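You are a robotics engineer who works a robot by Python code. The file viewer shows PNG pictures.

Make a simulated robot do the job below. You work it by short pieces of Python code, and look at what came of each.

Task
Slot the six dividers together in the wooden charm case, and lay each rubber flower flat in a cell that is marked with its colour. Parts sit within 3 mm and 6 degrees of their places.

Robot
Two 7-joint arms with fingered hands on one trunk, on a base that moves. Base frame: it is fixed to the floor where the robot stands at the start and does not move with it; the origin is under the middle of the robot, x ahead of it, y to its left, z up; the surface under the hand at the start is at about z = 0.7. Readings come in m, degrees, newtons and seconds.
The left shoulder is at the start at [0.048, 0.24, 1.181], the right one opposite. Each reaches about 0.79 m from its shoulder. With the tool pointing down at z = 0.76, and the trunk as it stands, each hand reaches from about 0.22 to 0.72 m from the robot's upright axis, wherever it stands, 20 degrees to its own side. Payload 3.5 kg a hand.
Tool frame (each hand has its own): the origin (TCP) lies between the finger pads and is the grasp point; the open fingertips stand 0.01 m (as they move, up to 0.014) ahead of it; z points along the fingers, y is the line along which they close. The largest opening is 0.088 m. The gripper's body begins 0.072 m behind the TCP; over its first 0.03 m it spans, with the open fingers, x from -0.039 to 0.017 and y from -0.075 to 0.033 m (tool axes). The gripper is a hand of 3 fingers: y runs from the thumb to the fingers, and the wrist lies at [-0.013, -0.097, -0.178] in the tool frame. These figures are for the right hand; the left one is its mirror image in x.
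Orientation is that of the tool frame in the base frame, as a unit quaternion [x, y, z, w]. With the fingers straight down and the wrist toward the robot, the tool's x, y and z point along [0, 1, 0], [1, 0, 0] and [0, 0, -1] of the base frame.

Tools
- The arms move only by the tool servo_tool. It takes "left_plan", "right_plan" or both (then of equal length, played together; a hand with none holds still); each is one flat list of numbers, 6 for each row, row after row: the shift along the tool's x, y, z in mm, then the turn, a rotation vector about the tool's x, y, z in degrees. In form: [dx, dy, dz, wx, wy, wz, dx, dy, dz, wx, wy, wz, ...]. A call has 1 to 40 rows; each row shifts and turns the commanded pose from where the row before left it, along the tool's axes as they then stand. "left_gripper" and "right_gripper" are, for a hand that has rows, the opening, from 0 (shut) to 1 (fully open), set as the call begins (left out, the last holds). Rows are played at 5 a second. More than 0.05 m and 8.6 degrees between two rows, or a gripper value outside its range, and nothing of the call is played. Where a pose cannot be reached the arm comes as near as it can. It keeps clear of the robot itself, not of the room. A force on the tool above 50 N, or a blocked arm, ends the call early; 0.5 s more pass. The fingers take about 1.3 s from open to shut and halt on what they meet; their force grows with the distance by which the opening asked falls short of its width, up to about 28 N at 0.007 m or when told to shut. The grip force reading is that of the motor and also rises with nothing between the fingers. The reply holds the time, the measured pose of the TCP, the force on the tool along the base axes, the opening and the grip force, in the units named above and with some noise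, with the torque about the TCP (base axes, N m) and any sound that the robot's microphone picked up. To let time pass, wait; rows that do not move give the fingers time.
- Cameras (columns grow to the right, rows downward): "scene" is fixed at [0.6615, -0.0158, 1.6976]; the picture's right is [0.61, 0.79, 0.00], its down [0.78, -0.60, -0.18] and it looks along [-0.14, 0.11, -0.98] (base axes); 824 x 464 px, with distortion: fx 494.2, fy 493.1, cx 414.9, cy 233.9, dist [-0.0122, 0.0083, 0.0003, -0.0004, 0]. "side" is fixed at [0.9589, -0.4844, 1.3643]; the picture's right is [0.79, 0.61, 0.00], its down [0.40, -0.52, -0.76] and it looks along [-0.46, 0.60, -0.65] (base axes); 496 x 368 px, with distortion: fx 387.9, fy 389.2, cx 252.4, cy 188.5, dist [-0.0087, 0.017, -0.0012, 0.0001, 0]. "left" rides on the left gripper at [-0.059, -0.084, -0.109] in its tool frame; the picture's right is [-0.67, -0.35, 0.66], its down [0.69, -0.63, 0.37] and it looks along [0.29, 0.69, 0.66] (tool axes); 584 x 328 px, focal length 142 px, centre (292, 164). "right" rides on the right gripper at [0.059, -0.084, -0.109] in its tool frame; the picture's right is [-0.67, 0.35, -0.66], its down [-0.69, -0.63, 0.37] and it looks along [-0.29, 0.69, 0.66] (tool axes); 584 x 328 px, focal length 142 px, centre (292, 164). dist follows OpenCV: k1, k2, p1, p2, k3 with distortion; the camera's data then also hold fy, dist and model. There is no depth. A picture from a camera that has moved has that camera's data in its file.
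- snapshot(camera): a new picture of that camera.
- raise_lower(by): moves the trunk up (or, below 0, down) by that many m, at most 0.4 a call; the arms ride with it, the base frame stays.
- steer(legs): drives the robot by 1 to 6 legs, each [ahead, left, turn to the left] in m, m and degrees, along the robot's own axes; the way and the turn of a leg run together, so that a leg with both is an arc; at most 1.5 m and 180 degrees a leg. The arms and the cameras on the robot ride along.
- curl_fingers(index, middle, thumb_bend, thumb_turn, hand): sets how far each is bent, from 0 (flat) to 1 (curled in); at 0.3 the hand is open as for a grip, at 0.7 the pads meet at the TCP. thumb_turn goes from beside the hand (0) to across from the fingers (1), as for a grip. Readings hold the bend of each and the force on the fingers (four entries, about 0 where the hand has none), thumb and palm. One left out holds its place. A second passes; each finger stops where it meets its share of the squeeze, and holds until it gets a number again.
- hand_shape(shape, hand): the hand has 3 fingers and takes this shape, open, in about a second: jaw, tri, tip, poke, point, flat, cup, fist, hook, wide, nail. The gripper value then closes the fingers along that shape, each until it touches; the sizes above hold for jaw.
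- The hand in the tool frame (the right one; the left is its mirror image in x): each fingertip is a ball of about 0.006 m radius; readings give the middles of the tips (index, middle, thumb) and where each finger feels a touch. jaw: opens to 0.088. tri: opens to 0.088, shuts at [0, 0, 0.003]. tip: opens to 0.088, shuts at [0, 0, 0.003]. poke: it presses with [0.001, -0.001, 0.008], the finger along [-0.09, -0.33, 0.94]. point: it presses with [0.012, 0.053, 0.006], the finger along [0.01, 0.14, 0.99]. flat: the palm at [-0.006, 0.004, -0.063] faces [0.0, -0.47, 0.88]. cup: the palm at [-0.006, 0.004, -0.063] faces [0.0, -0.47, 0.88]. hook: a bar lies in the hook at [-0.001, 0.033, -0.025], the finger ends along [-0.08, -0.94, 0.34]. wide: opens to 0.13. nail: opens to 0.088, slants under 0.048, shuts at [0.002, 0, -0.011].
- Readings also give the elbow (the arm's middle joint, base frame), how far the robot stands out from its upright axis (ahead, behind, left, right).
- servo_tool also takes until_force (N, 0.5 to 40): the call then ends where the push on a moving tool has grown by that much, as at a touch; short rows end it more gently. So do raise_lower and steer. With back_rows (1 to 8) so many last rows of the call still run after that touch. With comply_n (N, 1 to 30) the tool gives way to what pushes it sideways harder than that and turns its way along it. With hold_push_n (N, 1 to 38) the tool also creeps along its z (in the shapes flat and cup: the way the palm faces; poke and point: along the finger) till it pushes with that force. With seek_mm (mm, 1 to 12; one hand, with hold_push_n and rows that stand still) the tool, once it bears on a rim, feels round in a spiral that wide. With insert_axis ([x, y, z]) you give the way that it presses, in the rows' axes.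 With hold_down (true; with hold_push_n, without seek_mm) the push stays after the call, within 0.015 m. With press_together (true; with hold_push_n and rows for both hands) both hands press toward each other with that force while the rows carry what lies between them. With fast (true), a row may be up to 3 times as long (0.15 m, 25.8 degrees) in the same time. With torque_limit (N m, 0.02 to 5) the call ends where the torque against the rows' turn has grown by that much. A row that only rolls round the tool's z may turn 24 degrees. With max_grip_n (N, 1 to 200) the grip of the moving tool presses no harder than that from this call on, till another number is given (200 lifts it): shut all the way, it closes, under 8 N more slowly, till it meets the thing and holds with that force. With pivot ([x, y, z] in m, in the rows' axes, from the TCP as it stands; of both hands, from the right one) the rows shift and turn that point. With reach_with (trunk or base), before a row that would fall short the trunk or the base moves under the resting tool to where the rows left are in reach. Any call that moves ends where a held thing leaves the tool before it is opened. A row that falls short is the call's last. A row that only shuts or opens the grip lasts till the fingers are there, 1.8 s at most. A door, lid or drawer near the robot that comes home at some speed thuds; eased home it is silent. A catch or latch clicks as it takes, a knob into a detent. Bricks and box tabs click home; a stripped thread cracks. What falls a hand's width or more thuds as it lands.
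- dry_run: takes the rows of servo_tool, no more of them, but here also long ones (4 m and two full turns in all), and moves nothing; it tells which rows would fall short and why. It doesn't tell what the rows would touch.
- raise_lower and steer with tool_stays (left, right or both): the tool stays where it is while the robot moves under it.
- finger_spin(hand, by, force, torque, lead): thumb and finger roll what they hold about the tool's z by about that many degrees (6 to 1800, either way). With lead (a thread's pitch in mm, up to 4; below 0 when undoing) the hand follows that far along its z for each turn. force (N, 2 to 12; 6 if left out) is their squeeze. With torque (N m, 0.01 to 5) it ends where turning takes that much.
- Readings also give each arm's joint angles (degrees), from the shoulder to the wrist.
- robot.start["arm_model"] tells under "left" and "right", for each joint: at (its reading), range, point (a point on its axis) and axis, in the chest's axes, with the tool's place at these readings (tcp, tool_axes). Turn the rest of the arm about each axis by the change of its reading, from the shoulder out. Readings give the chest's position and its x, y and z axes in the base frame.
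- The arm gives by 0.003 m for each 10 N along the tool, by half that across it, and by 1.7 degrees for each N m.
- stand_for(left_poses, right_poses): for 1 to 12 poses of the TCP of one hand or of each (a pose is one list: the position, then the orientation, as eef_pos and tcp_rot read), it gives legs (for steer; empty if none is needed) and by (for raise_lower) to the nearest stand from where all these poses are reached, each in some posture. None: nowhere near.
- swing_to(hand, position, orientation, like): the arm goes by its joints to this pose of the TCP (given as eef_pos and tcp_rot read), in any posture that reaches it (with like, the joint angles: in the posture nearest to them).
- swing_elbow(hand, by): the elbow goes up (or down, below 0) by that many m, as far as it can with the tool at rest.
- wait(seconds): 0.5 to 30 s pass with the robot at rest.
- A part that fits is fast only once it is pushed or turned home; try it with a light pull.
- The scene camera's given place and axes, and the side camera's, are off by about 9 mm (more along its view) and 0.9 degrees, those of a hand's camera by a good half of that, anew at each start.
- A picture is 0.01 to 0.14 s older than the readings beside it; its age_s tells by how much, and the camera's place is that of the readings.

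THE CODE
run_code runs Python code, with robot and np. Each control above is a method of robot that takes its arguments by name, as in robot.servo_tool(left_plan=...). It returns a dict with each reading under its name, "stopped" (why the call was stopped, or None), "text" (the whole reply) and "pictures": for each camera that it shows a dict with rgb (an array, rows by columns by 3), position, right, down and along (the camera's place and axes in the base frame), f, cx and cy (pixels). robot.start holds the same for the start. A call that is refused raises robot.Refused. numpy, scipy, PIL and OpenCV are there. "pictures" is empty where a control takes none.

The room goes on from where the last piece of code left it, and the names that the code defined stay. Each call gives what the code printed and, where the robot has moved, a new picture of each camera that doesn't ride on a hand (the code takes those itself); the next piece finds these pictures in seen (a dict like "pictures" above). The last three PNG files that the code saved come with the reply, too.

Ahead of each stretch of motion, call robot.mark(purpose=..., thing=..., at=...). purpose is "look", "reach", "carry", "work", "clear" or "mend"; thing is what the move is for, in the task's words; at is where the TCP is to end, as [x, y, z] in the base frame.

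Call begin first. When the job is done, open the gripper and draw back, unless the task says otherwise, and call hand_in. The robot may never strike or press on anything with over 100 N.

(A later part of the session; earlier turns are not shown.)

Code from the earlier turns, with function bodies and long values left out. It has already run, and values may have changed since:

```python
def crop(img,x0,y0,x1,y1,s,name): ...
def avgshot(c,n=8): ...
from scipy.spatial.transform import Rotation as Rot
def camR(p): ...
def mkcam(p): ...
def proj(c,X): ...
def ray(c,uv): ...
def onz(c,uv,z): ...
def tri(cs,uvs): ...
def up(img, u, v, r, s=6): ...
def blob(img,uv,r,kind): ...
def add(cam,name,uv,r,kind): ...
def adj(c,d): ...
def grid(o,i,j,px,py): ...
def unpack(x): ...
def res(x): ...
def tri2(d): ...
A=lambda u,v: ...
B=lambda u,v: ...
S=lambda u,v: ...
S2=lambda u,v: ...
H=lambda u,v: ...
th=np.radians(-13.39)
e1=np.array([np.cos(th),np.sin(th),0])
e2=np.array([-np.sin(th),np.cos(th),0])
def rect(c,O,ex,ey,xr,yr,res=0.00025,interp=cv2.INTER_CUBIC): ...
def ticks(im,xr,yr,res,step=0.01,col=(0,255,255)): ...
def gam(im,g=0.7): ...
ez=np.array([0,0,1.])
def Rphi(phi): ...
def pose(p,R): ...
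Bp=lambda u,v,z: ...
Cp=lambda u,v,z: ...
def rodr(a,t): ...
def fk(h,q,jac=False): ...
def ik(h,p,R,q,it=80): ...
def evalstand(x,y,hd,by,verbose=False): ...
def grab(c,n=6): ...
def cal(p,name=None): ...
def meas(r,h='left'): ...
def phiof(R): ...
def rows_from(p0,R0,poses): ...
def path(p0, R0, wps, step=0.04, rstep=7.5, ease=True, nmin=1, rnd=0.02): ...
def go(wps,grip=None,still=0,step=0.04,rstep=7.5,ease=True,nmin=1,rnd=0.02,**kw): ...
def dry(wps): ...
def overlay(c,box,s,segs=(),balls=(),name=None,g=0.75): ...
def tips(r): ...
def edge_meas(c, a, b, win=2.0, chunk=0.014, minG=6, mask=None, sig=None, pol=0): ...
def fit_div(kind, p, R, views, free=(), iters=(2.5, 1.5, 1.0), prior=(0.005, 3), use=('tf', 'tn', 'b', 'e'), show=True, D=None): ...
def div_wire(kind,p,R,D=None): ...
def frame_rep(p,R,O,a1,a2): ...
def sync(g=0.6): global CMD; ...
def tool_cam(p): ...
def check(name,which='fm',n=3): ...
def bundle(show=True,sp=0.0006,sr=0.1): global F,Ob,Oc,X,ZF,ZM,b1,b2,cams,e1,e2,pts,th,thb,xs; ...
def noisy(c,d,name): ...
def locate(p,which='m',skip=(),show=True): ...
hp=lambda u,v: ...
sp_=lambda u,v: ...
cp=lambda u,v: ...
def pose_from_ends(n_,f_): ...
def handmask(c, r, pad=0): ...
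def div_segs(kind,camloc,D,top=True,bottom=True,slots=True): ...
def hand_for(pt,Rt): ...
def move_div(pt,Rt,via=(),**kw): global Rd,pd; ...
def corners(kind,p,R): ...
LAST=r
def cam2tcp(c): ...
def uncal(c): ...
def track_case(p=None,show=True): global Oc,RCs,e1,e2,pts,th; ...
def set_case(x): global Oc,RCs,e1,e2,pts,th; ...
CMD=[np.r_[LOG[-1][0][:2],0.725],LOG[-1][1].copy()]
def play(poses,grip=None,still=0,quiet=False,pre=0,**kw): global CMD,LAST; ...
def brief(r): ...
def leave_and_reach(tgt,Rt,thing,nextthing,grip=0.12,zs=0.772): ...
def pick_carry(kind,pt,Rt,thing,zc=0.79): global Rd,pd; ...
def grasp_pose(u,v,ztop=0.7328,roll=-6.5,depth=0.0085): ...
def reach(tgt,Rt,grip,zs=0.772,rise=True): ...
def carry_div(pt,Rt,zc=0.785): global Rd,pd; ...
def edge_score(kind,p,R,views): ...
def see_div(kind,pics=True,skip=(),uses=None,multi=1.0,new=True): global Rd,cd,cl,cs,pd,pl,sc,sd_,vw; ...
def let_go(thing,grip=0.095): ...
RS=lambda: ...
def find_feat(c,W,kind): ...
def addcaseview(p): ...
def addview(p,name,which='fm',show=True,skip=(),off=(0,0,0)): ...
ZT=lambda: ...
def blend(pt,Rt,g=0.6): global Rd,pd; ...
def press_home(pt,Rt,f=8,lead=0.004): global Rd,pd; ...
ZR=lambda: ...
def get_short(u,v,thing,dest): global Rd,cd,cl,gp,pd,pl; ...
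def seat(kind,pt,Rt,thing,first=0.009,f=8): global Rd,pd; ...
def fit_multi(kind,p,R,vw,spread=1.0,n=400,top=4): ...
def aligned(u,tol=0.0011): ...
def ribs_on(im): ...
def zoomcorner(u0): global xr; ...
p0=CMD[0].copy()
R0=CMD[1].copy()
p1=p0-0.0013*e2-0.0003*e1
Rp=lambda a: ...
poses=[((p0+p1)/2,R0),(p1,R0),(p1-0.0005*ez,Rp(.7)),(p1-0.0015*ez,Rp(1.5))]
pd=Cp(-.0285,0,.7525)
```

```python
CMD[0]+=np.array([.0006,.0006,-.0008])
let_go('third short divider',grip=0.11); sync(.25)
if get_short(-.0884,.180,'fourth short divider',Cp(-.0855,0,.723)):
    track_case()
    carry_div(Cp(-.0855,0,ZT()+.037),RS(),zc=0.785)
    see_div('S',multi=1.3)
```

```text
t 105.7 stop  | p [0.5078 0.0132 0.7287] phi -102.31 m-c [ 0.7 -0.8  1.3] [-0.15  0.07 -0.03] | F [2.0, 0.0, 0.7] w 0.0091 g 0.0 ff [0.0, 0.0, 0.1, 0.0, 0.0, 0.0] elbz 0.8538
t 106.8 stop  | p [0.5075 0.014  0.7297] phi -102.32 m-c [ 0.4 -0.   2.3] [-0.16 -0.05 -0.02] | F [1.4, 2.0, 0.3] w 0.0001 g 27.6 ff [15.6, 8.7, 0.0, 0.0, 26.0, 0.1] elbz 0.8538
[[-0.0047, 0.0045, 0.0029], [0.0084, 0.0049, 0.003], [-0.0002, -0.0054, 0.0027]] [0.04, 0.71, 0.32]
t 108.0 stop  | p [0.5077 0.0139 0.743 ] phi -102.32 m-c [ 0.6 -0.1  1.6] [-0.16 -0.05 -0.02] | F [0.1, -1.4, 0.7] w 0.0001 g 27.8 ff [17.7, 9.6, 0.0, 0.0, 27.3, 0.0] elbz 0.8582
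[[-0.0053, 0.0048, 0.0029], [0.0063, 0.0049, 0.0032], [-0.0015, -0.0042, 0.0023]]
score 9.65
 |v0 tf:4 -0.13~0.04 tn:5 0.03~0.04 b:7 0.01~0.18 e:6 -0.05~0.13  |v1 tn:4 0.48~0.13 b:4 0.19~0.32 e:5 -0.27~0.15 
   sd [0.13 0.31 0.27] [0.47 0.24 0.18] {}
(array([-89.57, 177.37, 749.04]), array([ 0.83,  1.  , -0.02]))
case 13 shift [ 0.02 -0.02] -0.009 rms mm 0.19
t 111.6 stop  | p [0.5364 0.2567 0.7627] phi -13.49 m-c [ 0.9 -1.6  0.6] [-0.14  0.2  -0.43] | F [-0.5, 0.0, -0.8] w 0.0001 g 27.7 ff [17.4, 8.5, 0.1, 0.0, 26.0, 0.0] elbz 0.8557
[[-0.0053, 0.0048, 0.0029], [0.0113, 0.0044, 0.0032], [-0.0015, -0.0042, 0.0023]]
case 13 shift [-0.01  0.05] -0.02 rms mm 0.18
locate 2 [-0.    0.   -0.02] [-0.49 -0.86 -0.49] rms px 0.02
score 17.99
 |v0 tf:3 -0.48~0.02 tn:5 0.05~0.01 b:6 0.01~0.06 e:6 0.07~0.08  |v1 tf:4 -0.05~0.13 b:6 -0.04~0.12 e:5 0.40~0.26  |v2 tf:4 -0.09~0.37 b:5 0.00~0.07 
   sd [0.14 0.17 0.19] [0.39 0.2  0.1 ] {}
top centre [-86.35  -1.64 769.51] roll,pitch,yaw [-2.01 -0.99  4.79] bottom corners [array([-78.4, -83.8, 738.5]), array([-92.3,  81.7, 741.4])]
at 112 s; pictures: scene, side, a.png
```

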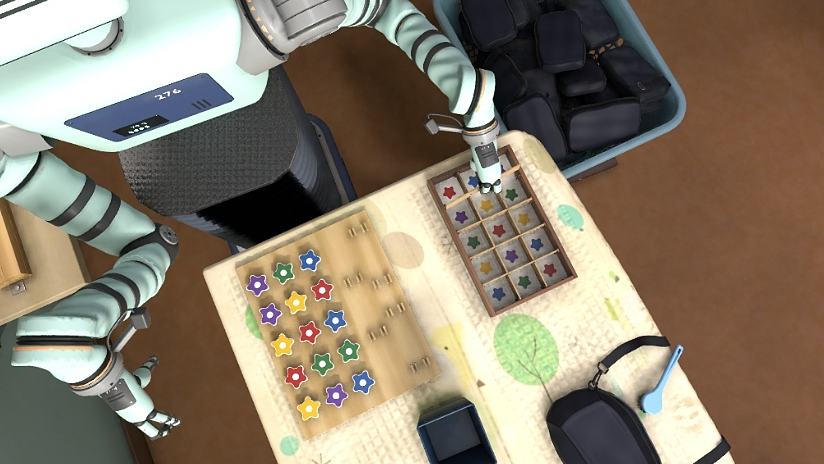

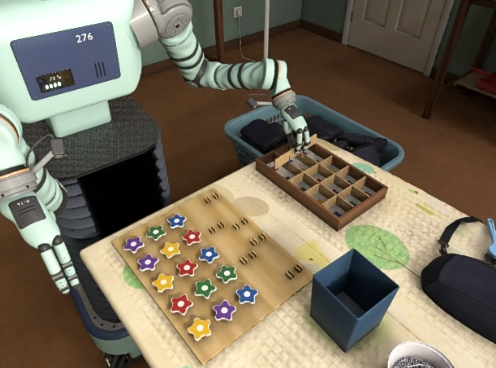

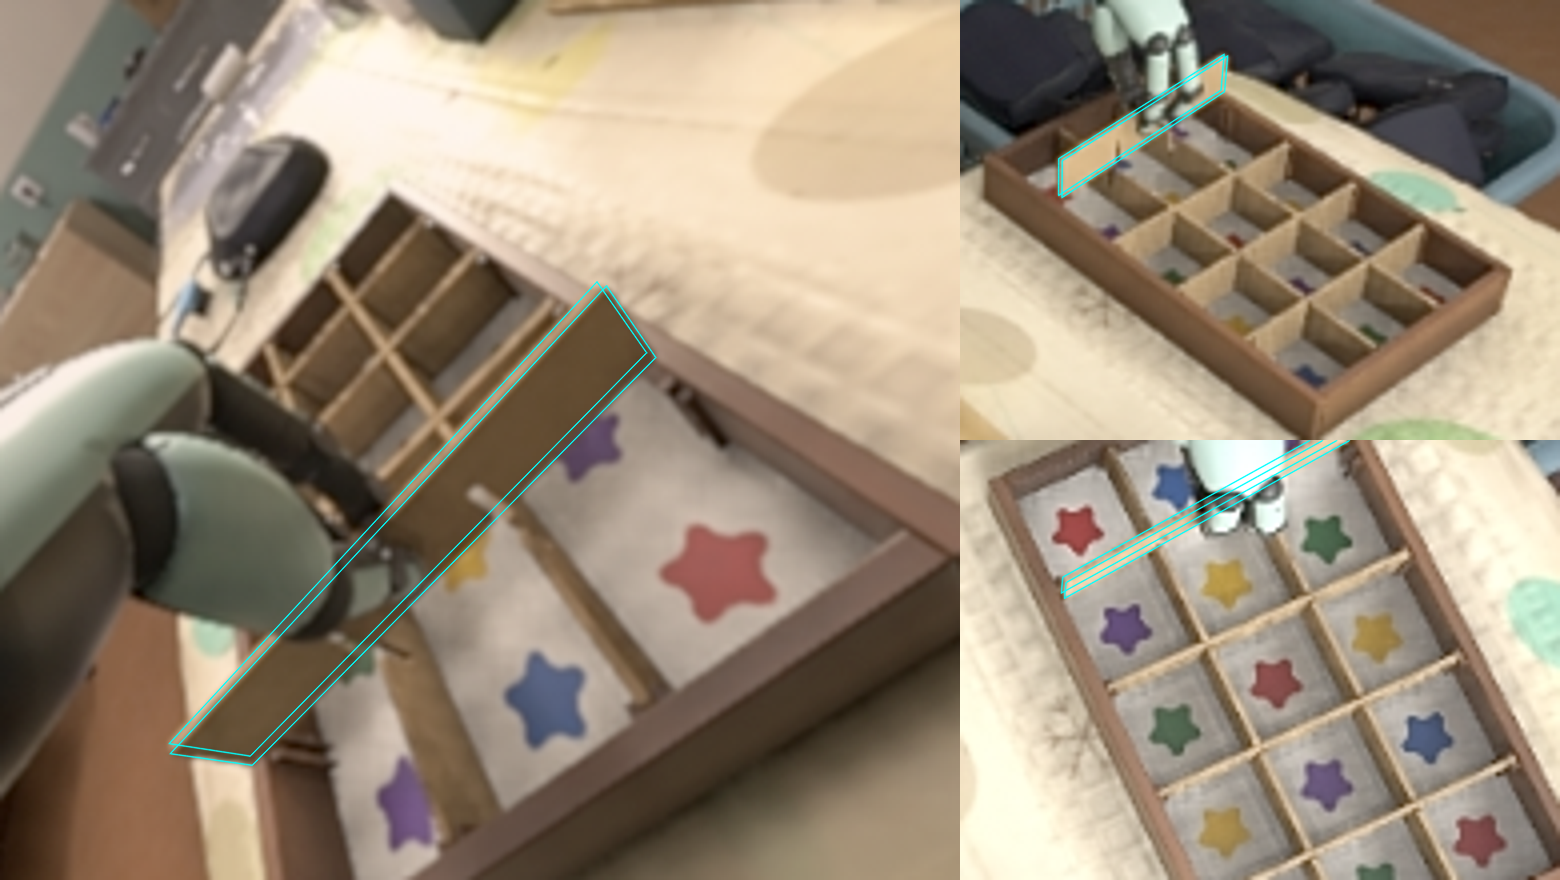

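```python
move_div(Cp(-.0855,-0.0002,ZT()+.0325),RS()@Rot.from_euler('z',1.2,degrees=True).as_matrix(),nmin=3,rstep=3,still=2); print(LAST['left_fingertips'])
Rd=RS()
see_div('S',multi=1.3)
```

```text
t 112.9 stop  | p [0.5357 0.2591 0.7587] phi -16.52 m-c [-0.9 -0.4  0.9] [-0.21  0.1  -0.02] | F [-0.1, -0.4, 0.6] w 0.0001 g 28.5 ff [18.2, 8.8, 0.0, 0.1, 27.0, 0.0] elbz 0.8575
[[-0.0034, 0.0051, 0.0035], [0.0118, 0.0046, 0.0017], [0.0006, -0.004, 0.0021]]
case 13 shift [ 0.02 -0.  ] 0.005 rms mm 0.18
locate 2 [ 0.01  0.01 -0.03] [-0.34 -0.08  0.57] rms px 0.04
score 17.65
 |v0 tf:3 -0.47~0.00 tn:5 0.07~0.02 b:6 0.01~0.07 e:6 0.09~0.14  |v1 tf:3 -0.06~0.05 b:7 0.06~0.17 e:6 0.25~0.69  |v2 tf:4 0.02~0.14 b:4 -0.05~0.04 
   sd [0.16 0.16 0.16] [0.38 0.15 0.11] {}
top centre [-86.41   1.09 765.14] roll,pitch,yaw [-0.52 -0.21  2.26] bottom corners [array([-82.9, -81.8, 735.2]), array([-89.4,  84.2, 735.9])]
at 113 s; pictures: scene, side, a.png
```

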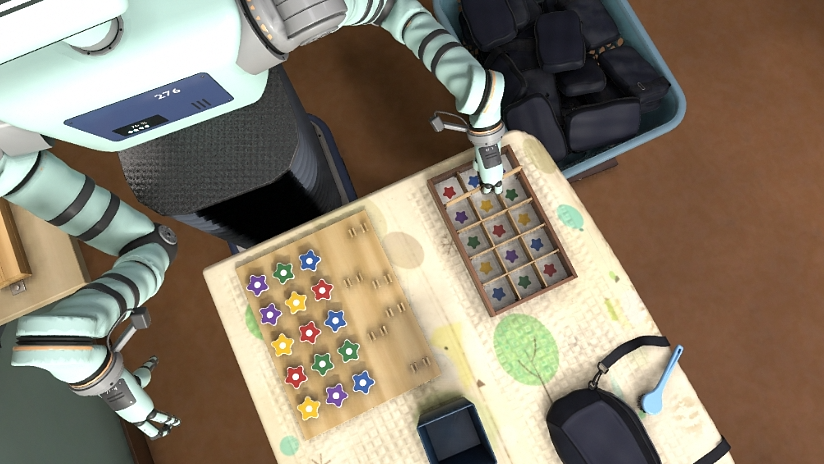

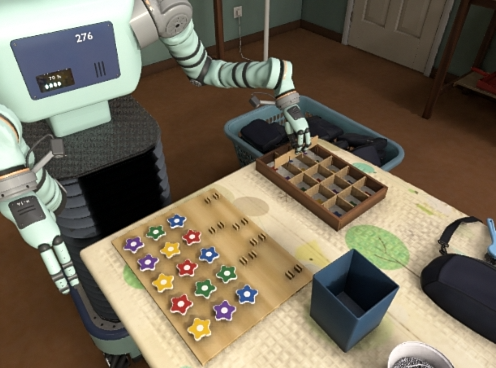

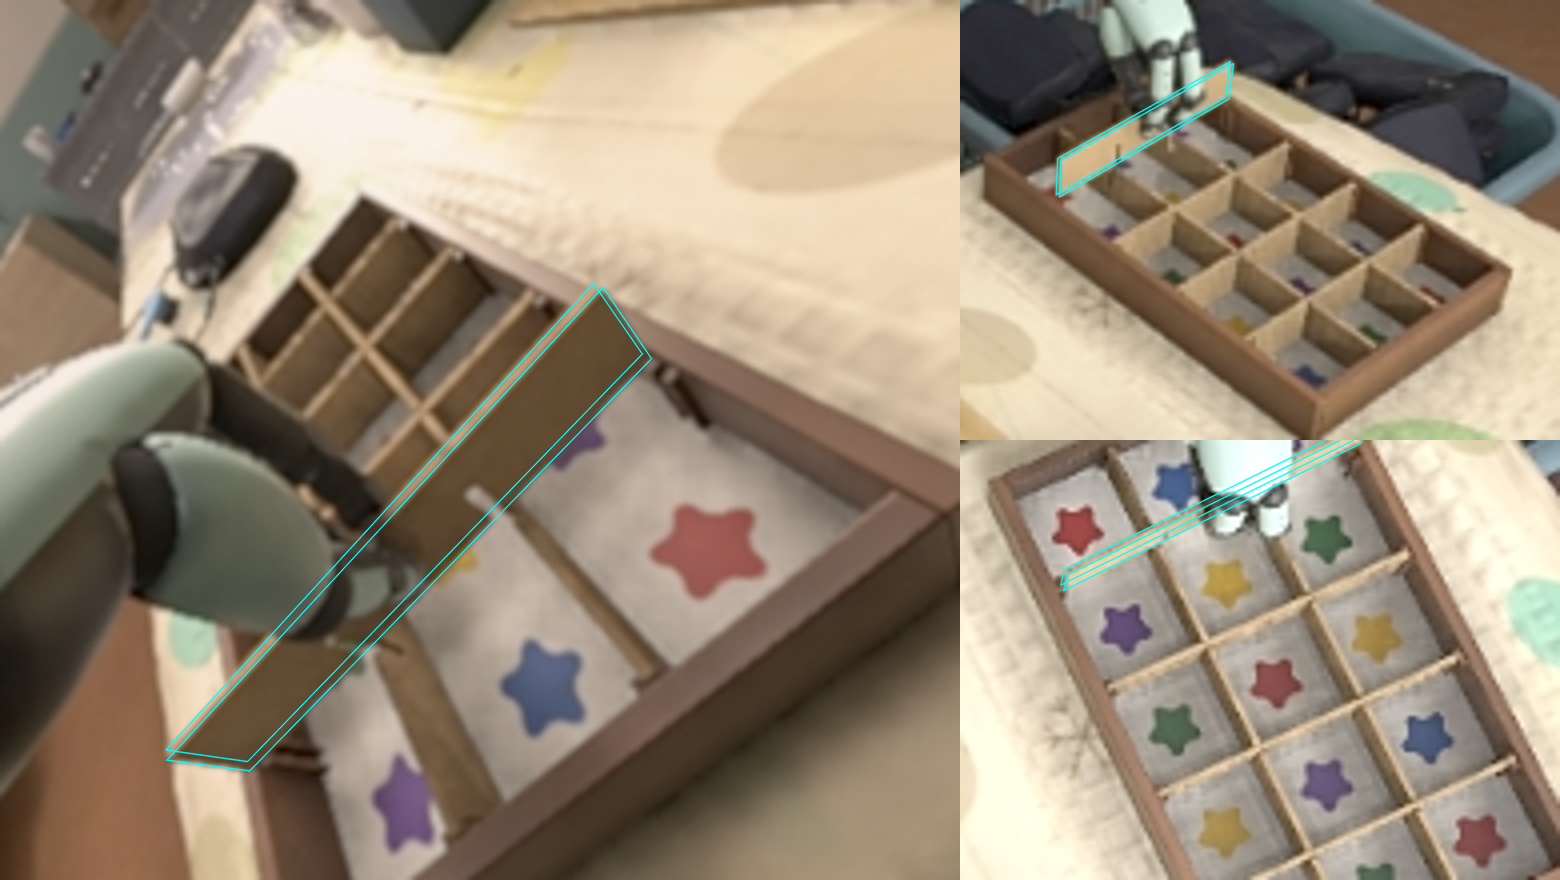

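```python
move_div(Cp(-.0856,-0.0001,ZT()+.0314),RS(),nmin=3,rstep=3,still=2); print(LAST['left_fingertips'])
see_div('S',multi=1.0); check('scene','f');
```

```text
t 114.2 stop  | p [0.5371 0.257  0.7565] phi -18.87 m-c [ 0.  -1.1 -0.4] [-0.08  0.02 -0.14] | F [0.3, -0.4, -0.2] w 0.0001 g 28.0 ff [16.5, 11.2, 0.0, 0.1, 27.6, 0.0] elbz 0.8619
[[-0.005, 0.0041, 0.0015], [0.0067, 0.0048, 0.0032], [0.0005, -0.0049, 0.0021]]
case 12 shift [-0.03 -0.  ] 0.004 rms mm 0.18
locate 2 [ 0.01  0.   -0.06] [-0.55 -0.36 -0.3 ] rms px 0.04
score 17.73
 |v0 tf:4 -0.16~0.04 tn:5 0.47~0.12 b:6 -0.03~0.10 e:6 0.08~0.10  |v1 tf:4 -0.01~0.08 b:7 0.03~0.04 e:6 0.18~0.36  |v2 tf:4 -0.38~0.34 b:4 0.01~0.02 
   sd [0.18 0.19 0.17] [0.45 0.16 0.1 ] {}
top centre [-85.31  -0.08 764.18] roll,pitch,yaw [-0.77  0.51 -4.63] bottom corners [array([-91.6, -83.2, 735.3]), array([-78.2,  82.4, 733.8])]
scene f 15 [-0.08 -0.7 ] [0.07 0.23]
at 114 s; pictures: scene, side, a.png
```

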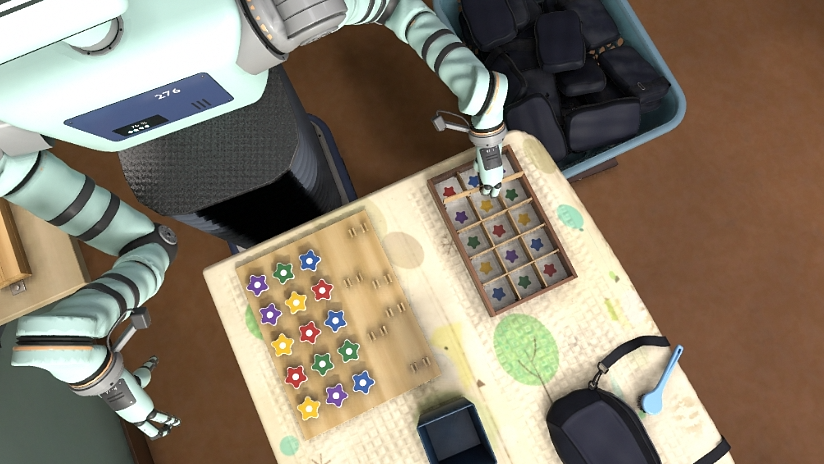

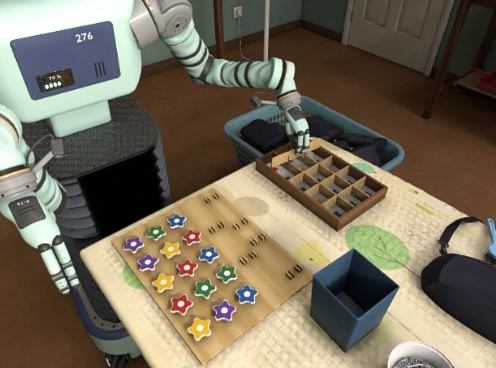

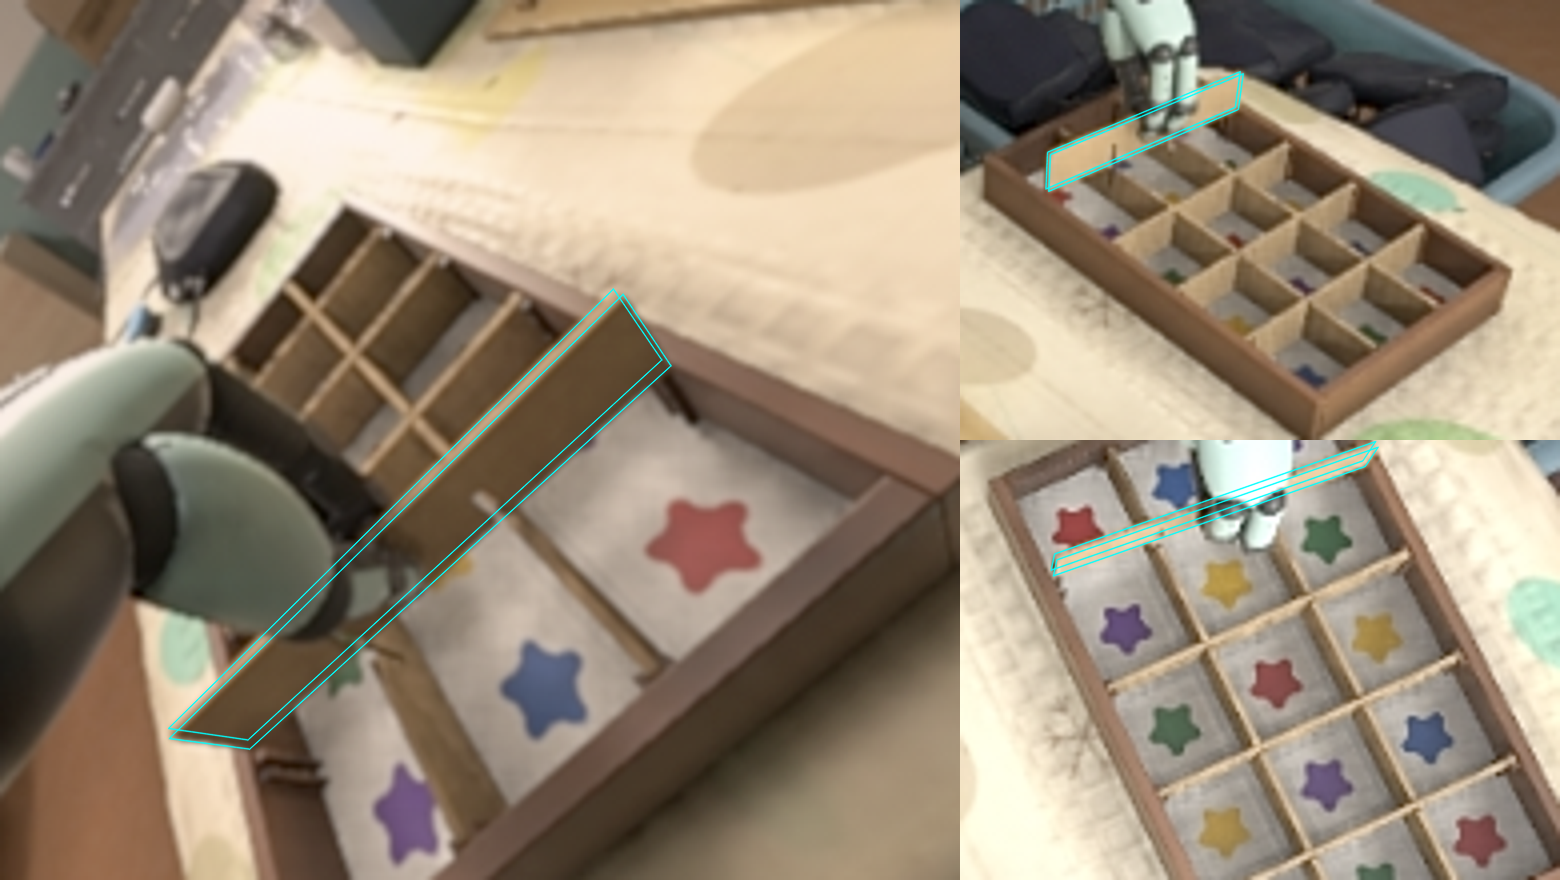

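```python
r=play([],grip=0,still=5,max_grip_n=16); print(r['left_fingertips'])
see_div('S',multi=1.3,pics=False)
r=robot.wait(seconds=0.8); LAST=r; brief(r); print(r['left_fingertips'])
see_div('S',multi=1.3)
```

```text
t 115.7 stop  | p [0.5371 0.257  0.7565] phi -18.87 m-c [ 0.  -1.1 -0.4] [-0.14  0.11 -0.14] | F [0.6, 0.7, -0.7] w 0.0001 g 15.8 ff [8.9, 6.5, 0.0, 0.0, 15.5, 0.0] elbz 0.8619
[[-0.0053, 0.0029, 0.0015], [0.0098, 0.006, 0.0026], [0.0028, -0.0053, 0.0013]]
case 12 shift [0.01 0.  ] 0.001 rms mm 0.18
locate 2 [ 0.01  0.   -0.04] [-0.47 -0.36 -0.25] rms px 0.03
score 17.49
 |v0 tf:3 -0.09~0.15 tn:4 0.21~0.03 b:4 -0.04~0.04 e:6 0.02~0.15  |v1 tf:5 -0.00~0.16 b:9 0.11~0.13 e:6 0.19~0.11  |v2 tf:5 -0.45~0.18 b:5 0.20~0.08 
   sd [0.14 0.21 0.23] [0.41 0.25 0.11] {}
top centre [-86.22   2.06 763.71] roll,pitch,yaw [ -3.27   0.33 -17.87] bottom corners [array([-110.2,  -77.7,  734.6]), array([-59.2,  80.5, 733.7])]
t 116.5 stop  | p [0.5371 0.257  0.7565] phi -18.87 m-c [ 0.  -1.1 -0.4] [-0.14  0.11 -0.14] | F [0.0, -0.1, 0.0] w 0.0001 g 15.9 ff [9.3, 5.9, 0.1, 0.0, 15.3, 0.1] elbz 0.8619
[[-0.0042, 0.0035, 0.0024], [0.0098, 0.006, 0.0026], [0.0026, -0.0062, 0.0015]]
case 12 shift [-0.    0.01] -0.002 rms mm 0.18
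locate 2 [ 0.02 -0.   -0.06] [-0.43 -0.36 -0.35] rms px 0.04
score 17.56
 |v0 tf:3 -0.11~0.05 tn:5 0.20~0.19 b:4 -0.06~0.05 e:6 0.14~0.05  |v1 tf:5 -0.08~0.10 b:8 0.10~0.17 e:5 0.19~0.13  |v2 tf:5 -0.44~0.43 b:5 0.14~0.13 
   sd [0.15 0.17 0.2 ] [0.42 0.18 0.11] {}
top centre [-86.41   2.33 763.72] roll,pitch,yaw [ -4.    -0.68 -13.66] bottom corners [array([-103.9,  -78.6,  733.2]), array([-64.7,  82.9, 735.2])]
at 116 s; pictures: scene, side, a.png
```

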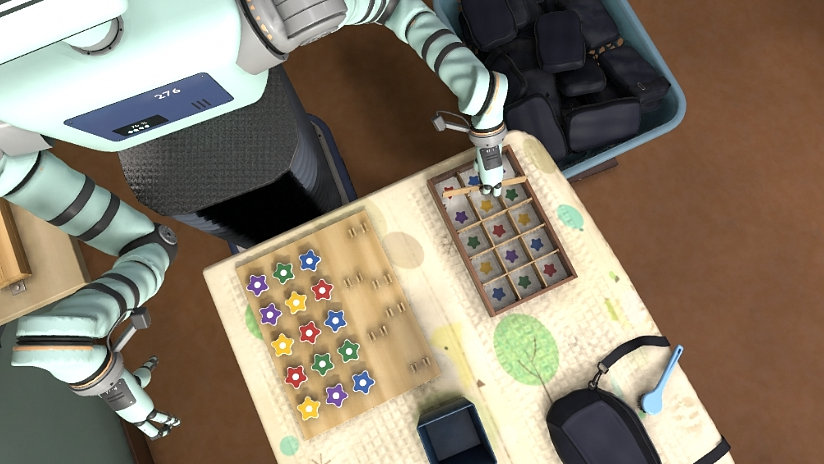

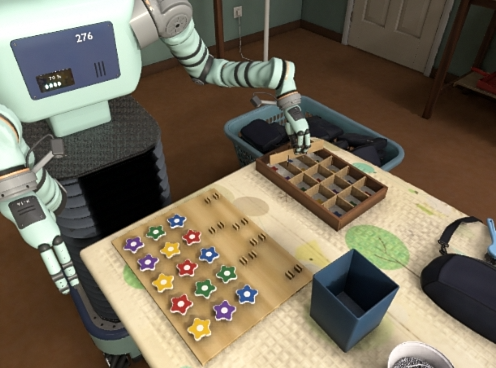

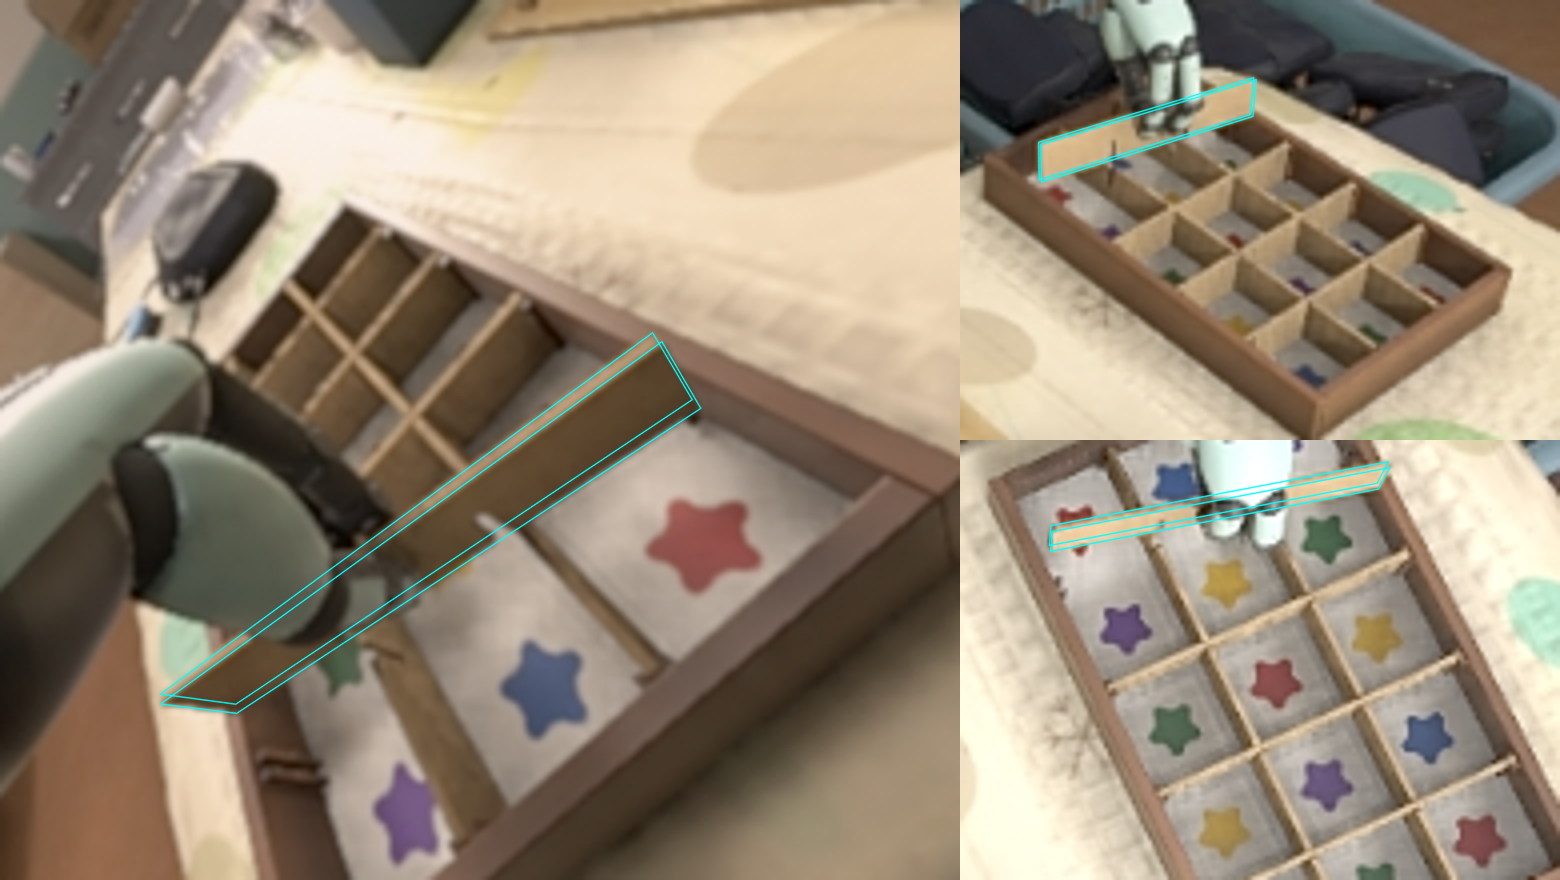

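```python
for k in range(2):
    r=robot.wait(seconds=1.0); LAST=r; print(r['left_fingertips'],r['left_finger forces'])
    see_div('S',multi=1.3,pics=k==1)
```

```text
[[-0.0042, 0.0035, 0.0024], [0.0105, 0.0047, 0.0022], [0.0024, -0.0056, 0.0035]] [11.1, 5.1, 0.1, 0.1, 16.2, 0.0]
case 12 shift [ 0.01 -0.03] -0.006 rms mm 0.18
locate 2 [ 0.01 -0.   -0.06] [-0.43 -0.37 -0.42] rms px 0.04
score 17.37
 |v0 tf:4 -0.29~0.12 tn:5 0.08~0.09 b:5 -0.02~0.02 e:6 0.12~0.06  |v1 tf:5 -0.07~0.03 b:8 0.08~0.11 e:6 0.02~0.40  |v2 tf:5 0.11~0.79 b:5 0.07~0.24 
   sd [0.15 0.14 0.21] [0.35 0.21 0.11] {}
top centre [-88.28   1.88 763.65] roll,pitch,yaw [ -8.88  -1.97 -10.65] bottom corners [array([-98.9, -79.6, 731.6]), array([-68.3,  83.6, 737.3])]
[[-0.0028, 0.0043, 0.0013], [0.0085, 0.004, 0.0027], [-0.0019, -0.0051, 0.002]] [11.2, 3.3, 0.0, 0.0, 14.4, 0.1]
case 13 shift [0.01 0.03] -0.003 rms mm 0.18
locate 2 [ 0.01  0.   -0.04] [-0.44 -0.34 -0.34] rms px 0.03
score 10.62
 |v0 tn:1 -0.34~0.00 b:2 0.04~0.08 e:1 0.01~0.00  |v1 tf:4 -0.04~0.10 b:5 0.02~0.10 e:3 0.85~0.22  |v2 tf:1 0.19~0.00 b:4 -0.39~0.22 
   sd [0.42 0.57 0.49] [1.25 0.49 0.32] {}
top centre [-89.34   2.09 762.61] roll,pitch,yaw [ -7.1  -12.93  -0.69] bottom corners [array([-86.6, -72.4, 715.4]), array([-84.6,  89.6, 752.6])]
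at 118 s; pictures: scene, side, a.png
```

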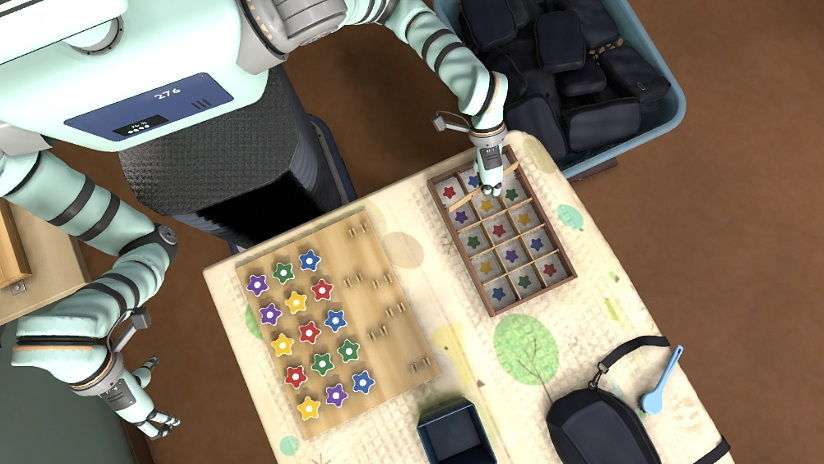

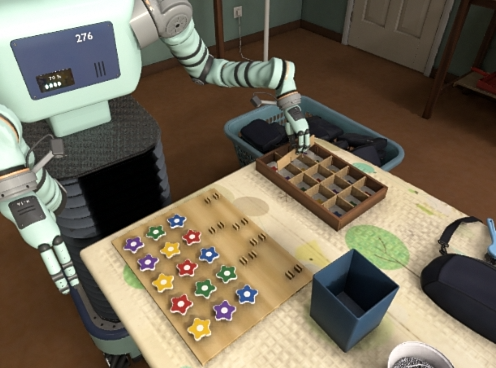

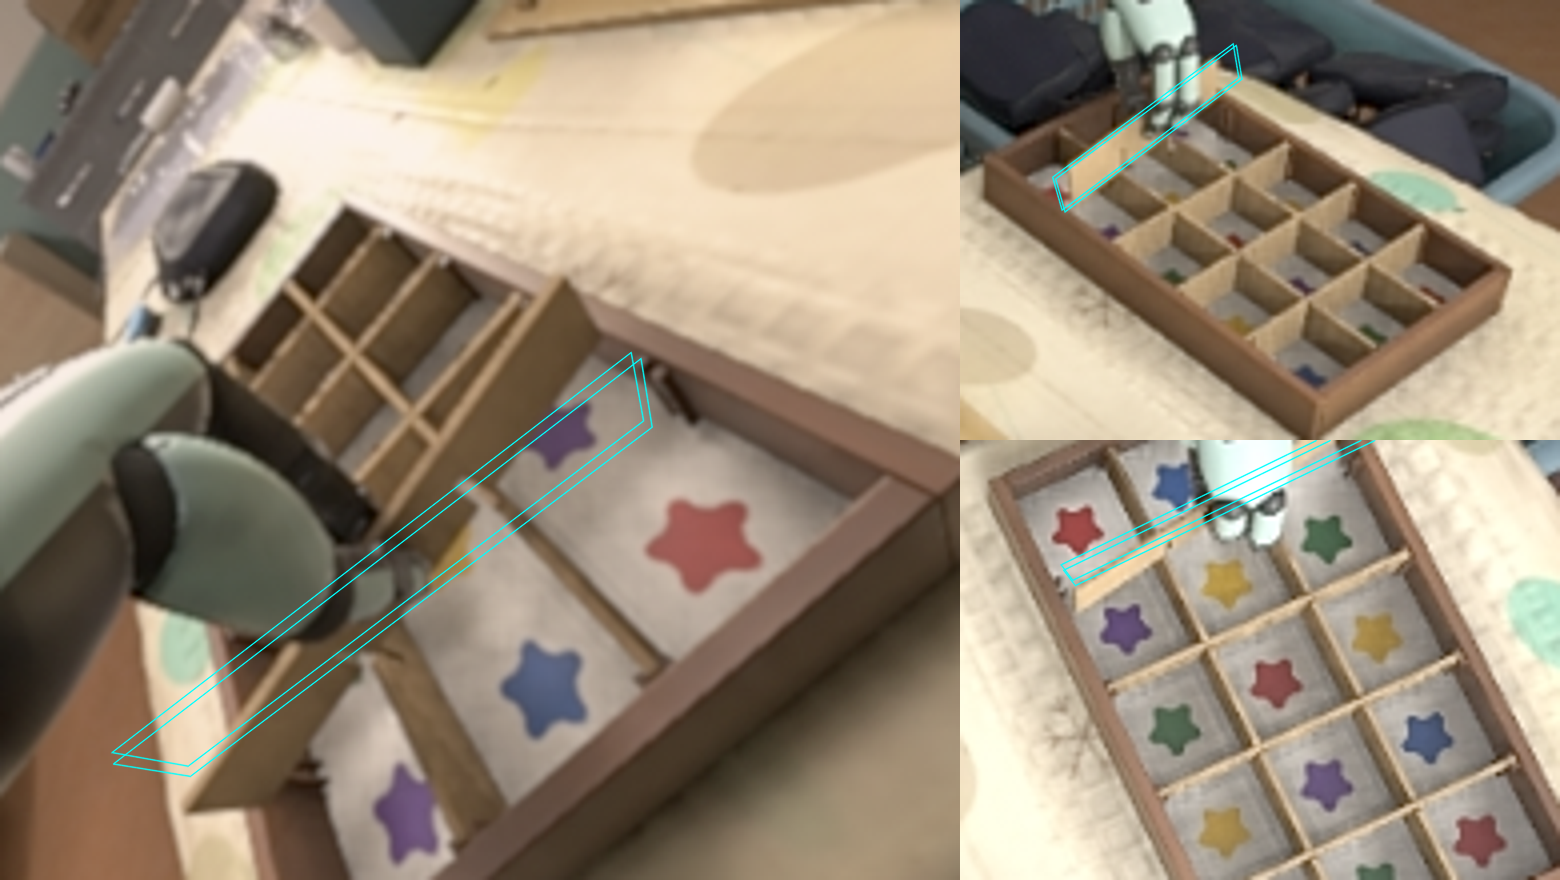

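```python
robot.mark(purpose='mend',thing='fourth short divider',at=list(CMD[0]+0.004*ez))
r=play([(CMD[0]+0.004*ez,CMD[1])],grip=0,still=6,max_grip_n=200); print(r['left_fingertips'])
def reinit():
    global pd,Rd
    t=np.array(LAST['left_fingertips']); d=t[1]-t[0]; yaw=np.degrees(np.arctan2(-d[1],d[0]))
    Rd=RS()@Rot.from_euler('z',phiof(CMD[1])-np.degrees(th)+yaw+2,degrees=True).as_matrix(); pd=CMD[0]+0.007*ez
reinit(); see_div('S',multi=2,pics=False)
r=robot.wait(seconds=1.0); LAST=r; print(r['left_fingertips'],r['left_finger forces'])
reinit(); see_div('S',multi=2)
```

```text
t 120.0 stop  | p [0.5379 0.2575 0.7603] phi -18.87 m-c [ 0.8 -0.6 -0.6] [-0.14  0.11 -0.14] | F [-0.6, -0.4, -0.9] w 0.0001 g 27.9 ff [19.1, 7.6, 0.0, 0.1, 26.7, 0.1] elbz 0.8658
[[-0.0045, 0.0052, 0.0018], [0.0081, 0.0024, 0.0019], [-0.0027, -0.004, 0.0017]]
case 13 shift [0.   0.01] 0.003 rms mm 0.19
locate 2 [-0.01  0.01 -0.01] [-1.42 -0.84 -0.11] rms px 0.01
score 17.94
 |v0 tf:4 -0.37~0.05 tn:5 0.10~0.09 b:7 -0.01~0.11 e:6 0.06~0.19  |v1 tf:3 -0.08~0.06 b:6 0.05~0.14 e:6 0.06~0.50  |v2 tf:4 -0.05~0.28 b:4 -0.01~0.04 
   sd [0.18 0.19 0.2 ] [0.39 0.21 0.14] {}
top centre [-86.15  -1.22 768.03] roll,pitch,yaw [-5.04  1.93  5.44] bottom corners [array([-75.6, -84.6, 741.4]), array([-91.3,  80.7, 735.8])]
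[[-0.0045, 0.0052, 0.0018], [0.0081, 0.0024, 0.0019], [-0.0017, -0.005, 0.0022]] [19.0, 7.9, 0.1, 0.0, 26.9, 0.0]
case 13 shift [0. 0.] -0.007 rms mm 0.18
locate 2 [-0.01  0.01 -0.02] [-1.42 -0.85 -0.1 ] rms px 0.02
score 18.08
 |v0 tf:4 -0.28~0.16 tn:5 0.13~0.02 b:6 0.01~0.12 e:6 0.09~0.16  |v1 tf:3 -0.09~0.14 b:6 0.06~0.11 e:6 0.18~0.33  |v2 tf:4 -0.01~0.12 b:4 -0.03~0.04 
   sd [0.13 0.16 0.18] [0.41 0.18 0.11] {}
top centre [-86.09  -0.98 768.02] roll,pitch,yaw [-4.91  1.7   4.45] bottom corners [array([-77.1, -84.5, 741. ]), array([-89.9,  81.2, 736.1])]
at 121 s; pictures: scene, side, a.png
```

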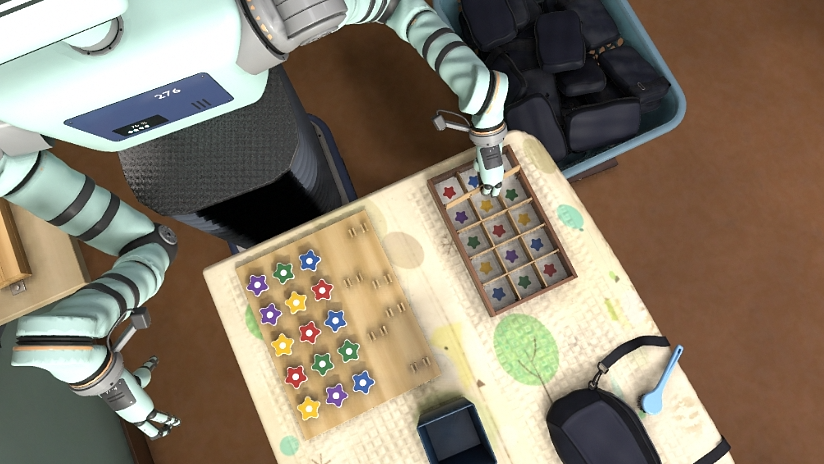

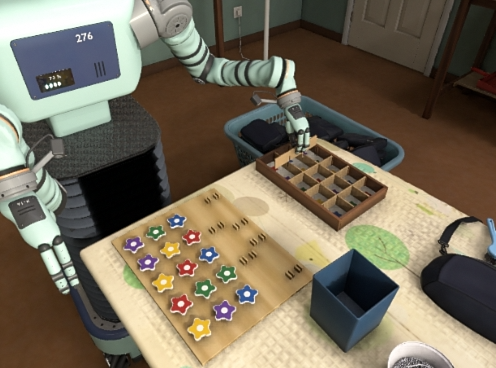

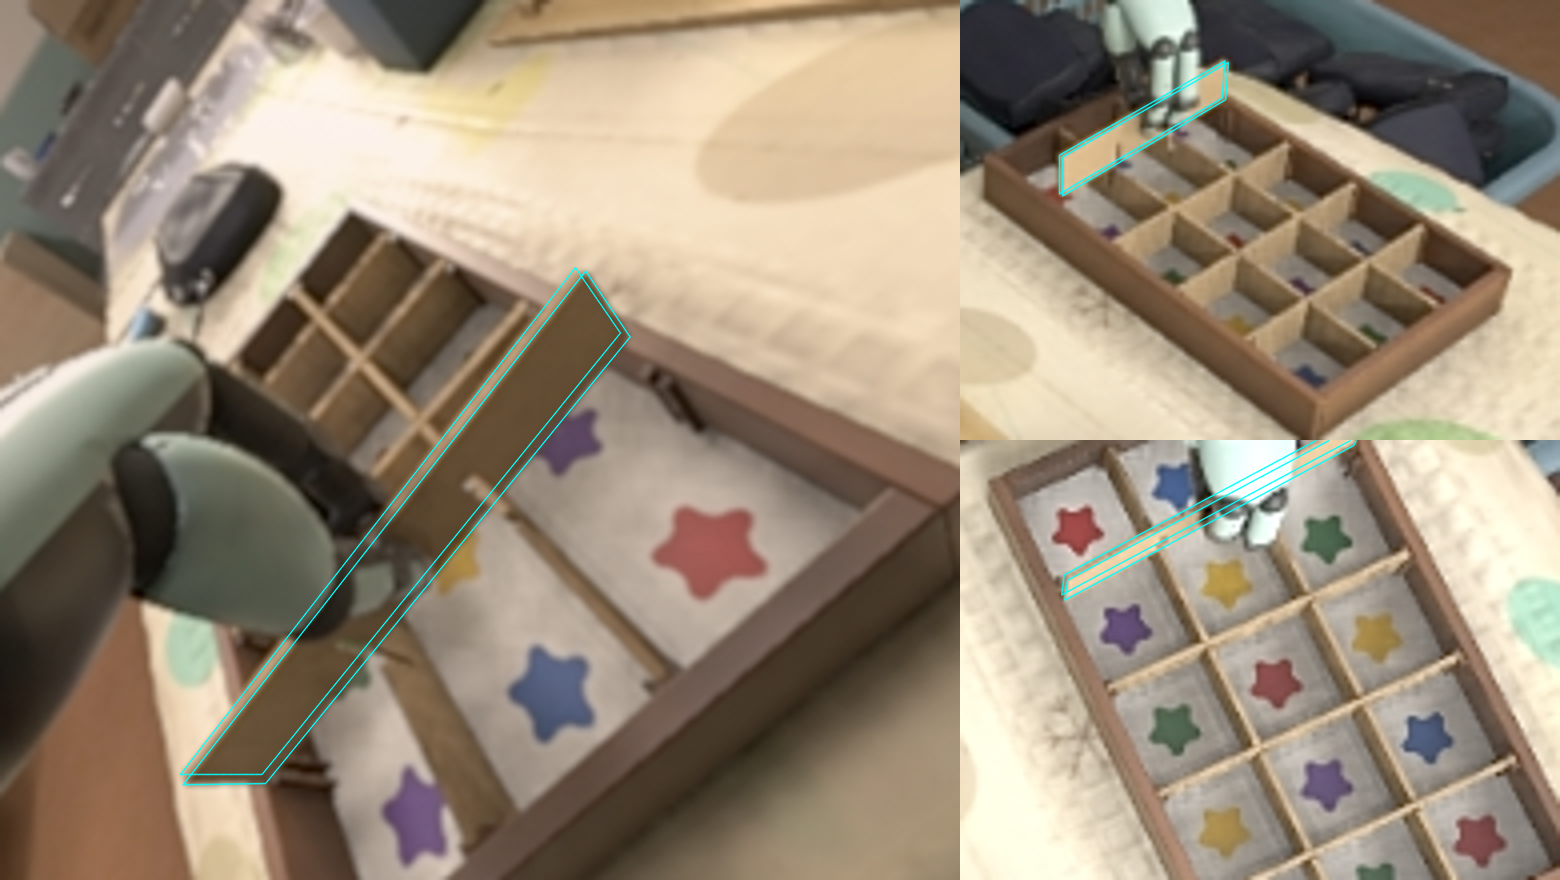

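```python
t0=np.array(LAST['left_fingertips'])
move_div(Cp(-.0856,-0.0001,ZT()+.0324),RS(),nmin=3,rstep=3,still=2); print(LAST['left_fingertips'])
see_div('S',multi=1.3)
print('tips moved',np.abs(np.array(LAST['left_fingertips'])-t0).max(),aligned(-.0856))
```

```text
t 122.6 stop  | p [0.5376 0.258  0.7578] phi -23.26 m-c [ 0.2 -1.2 -0.3] [-0.18 -0.1   0.05] | F [0.0, 0.3, 0.2] w 0.0001 g 28.0 ff [18.9, 8.3, 0.0, 0.0, 27.2, 0.1] elbz 0.8776
[[-0.0045, 0.0052, 0.0018], [0.0077, 0.004, 0.0022], [-0.0017, -0.005, 0.0022]]
case 12 shift [-0.03 -0.03] 0.02 rms mm 0.17
locate 3 [ 0.01 -0.   -0.06] [ 0.09 -1.13  0.3 ] rms px 0.03
score 17.37
 |v0 tf:5 -0.41~0.05 tn:5 0.11~0.06 b:7 -0.06~0.24 e:6 0.07~0.09  |v1 tf:3 -0.00~0.01 b:6 0.07~0.09 e:5 -0.51~0.18  |v2 tf:4 -0.27~0.45 b:4 0.10~0.02 
   sd [0.16 0.17 0.18] [0.44 0.18 0.11] {}
top centre [-85.49  -0.16 764.55] roll,pitch,yaw [ 0.13  0.13 -1.23] bottom corners [array([-87.3, -83.3, 735.1]), array([-83.8,  82.9, 734.8])]
tips moved 0.0016000000000000003 False
at 123 s; pictures: scene, side, a.png
```

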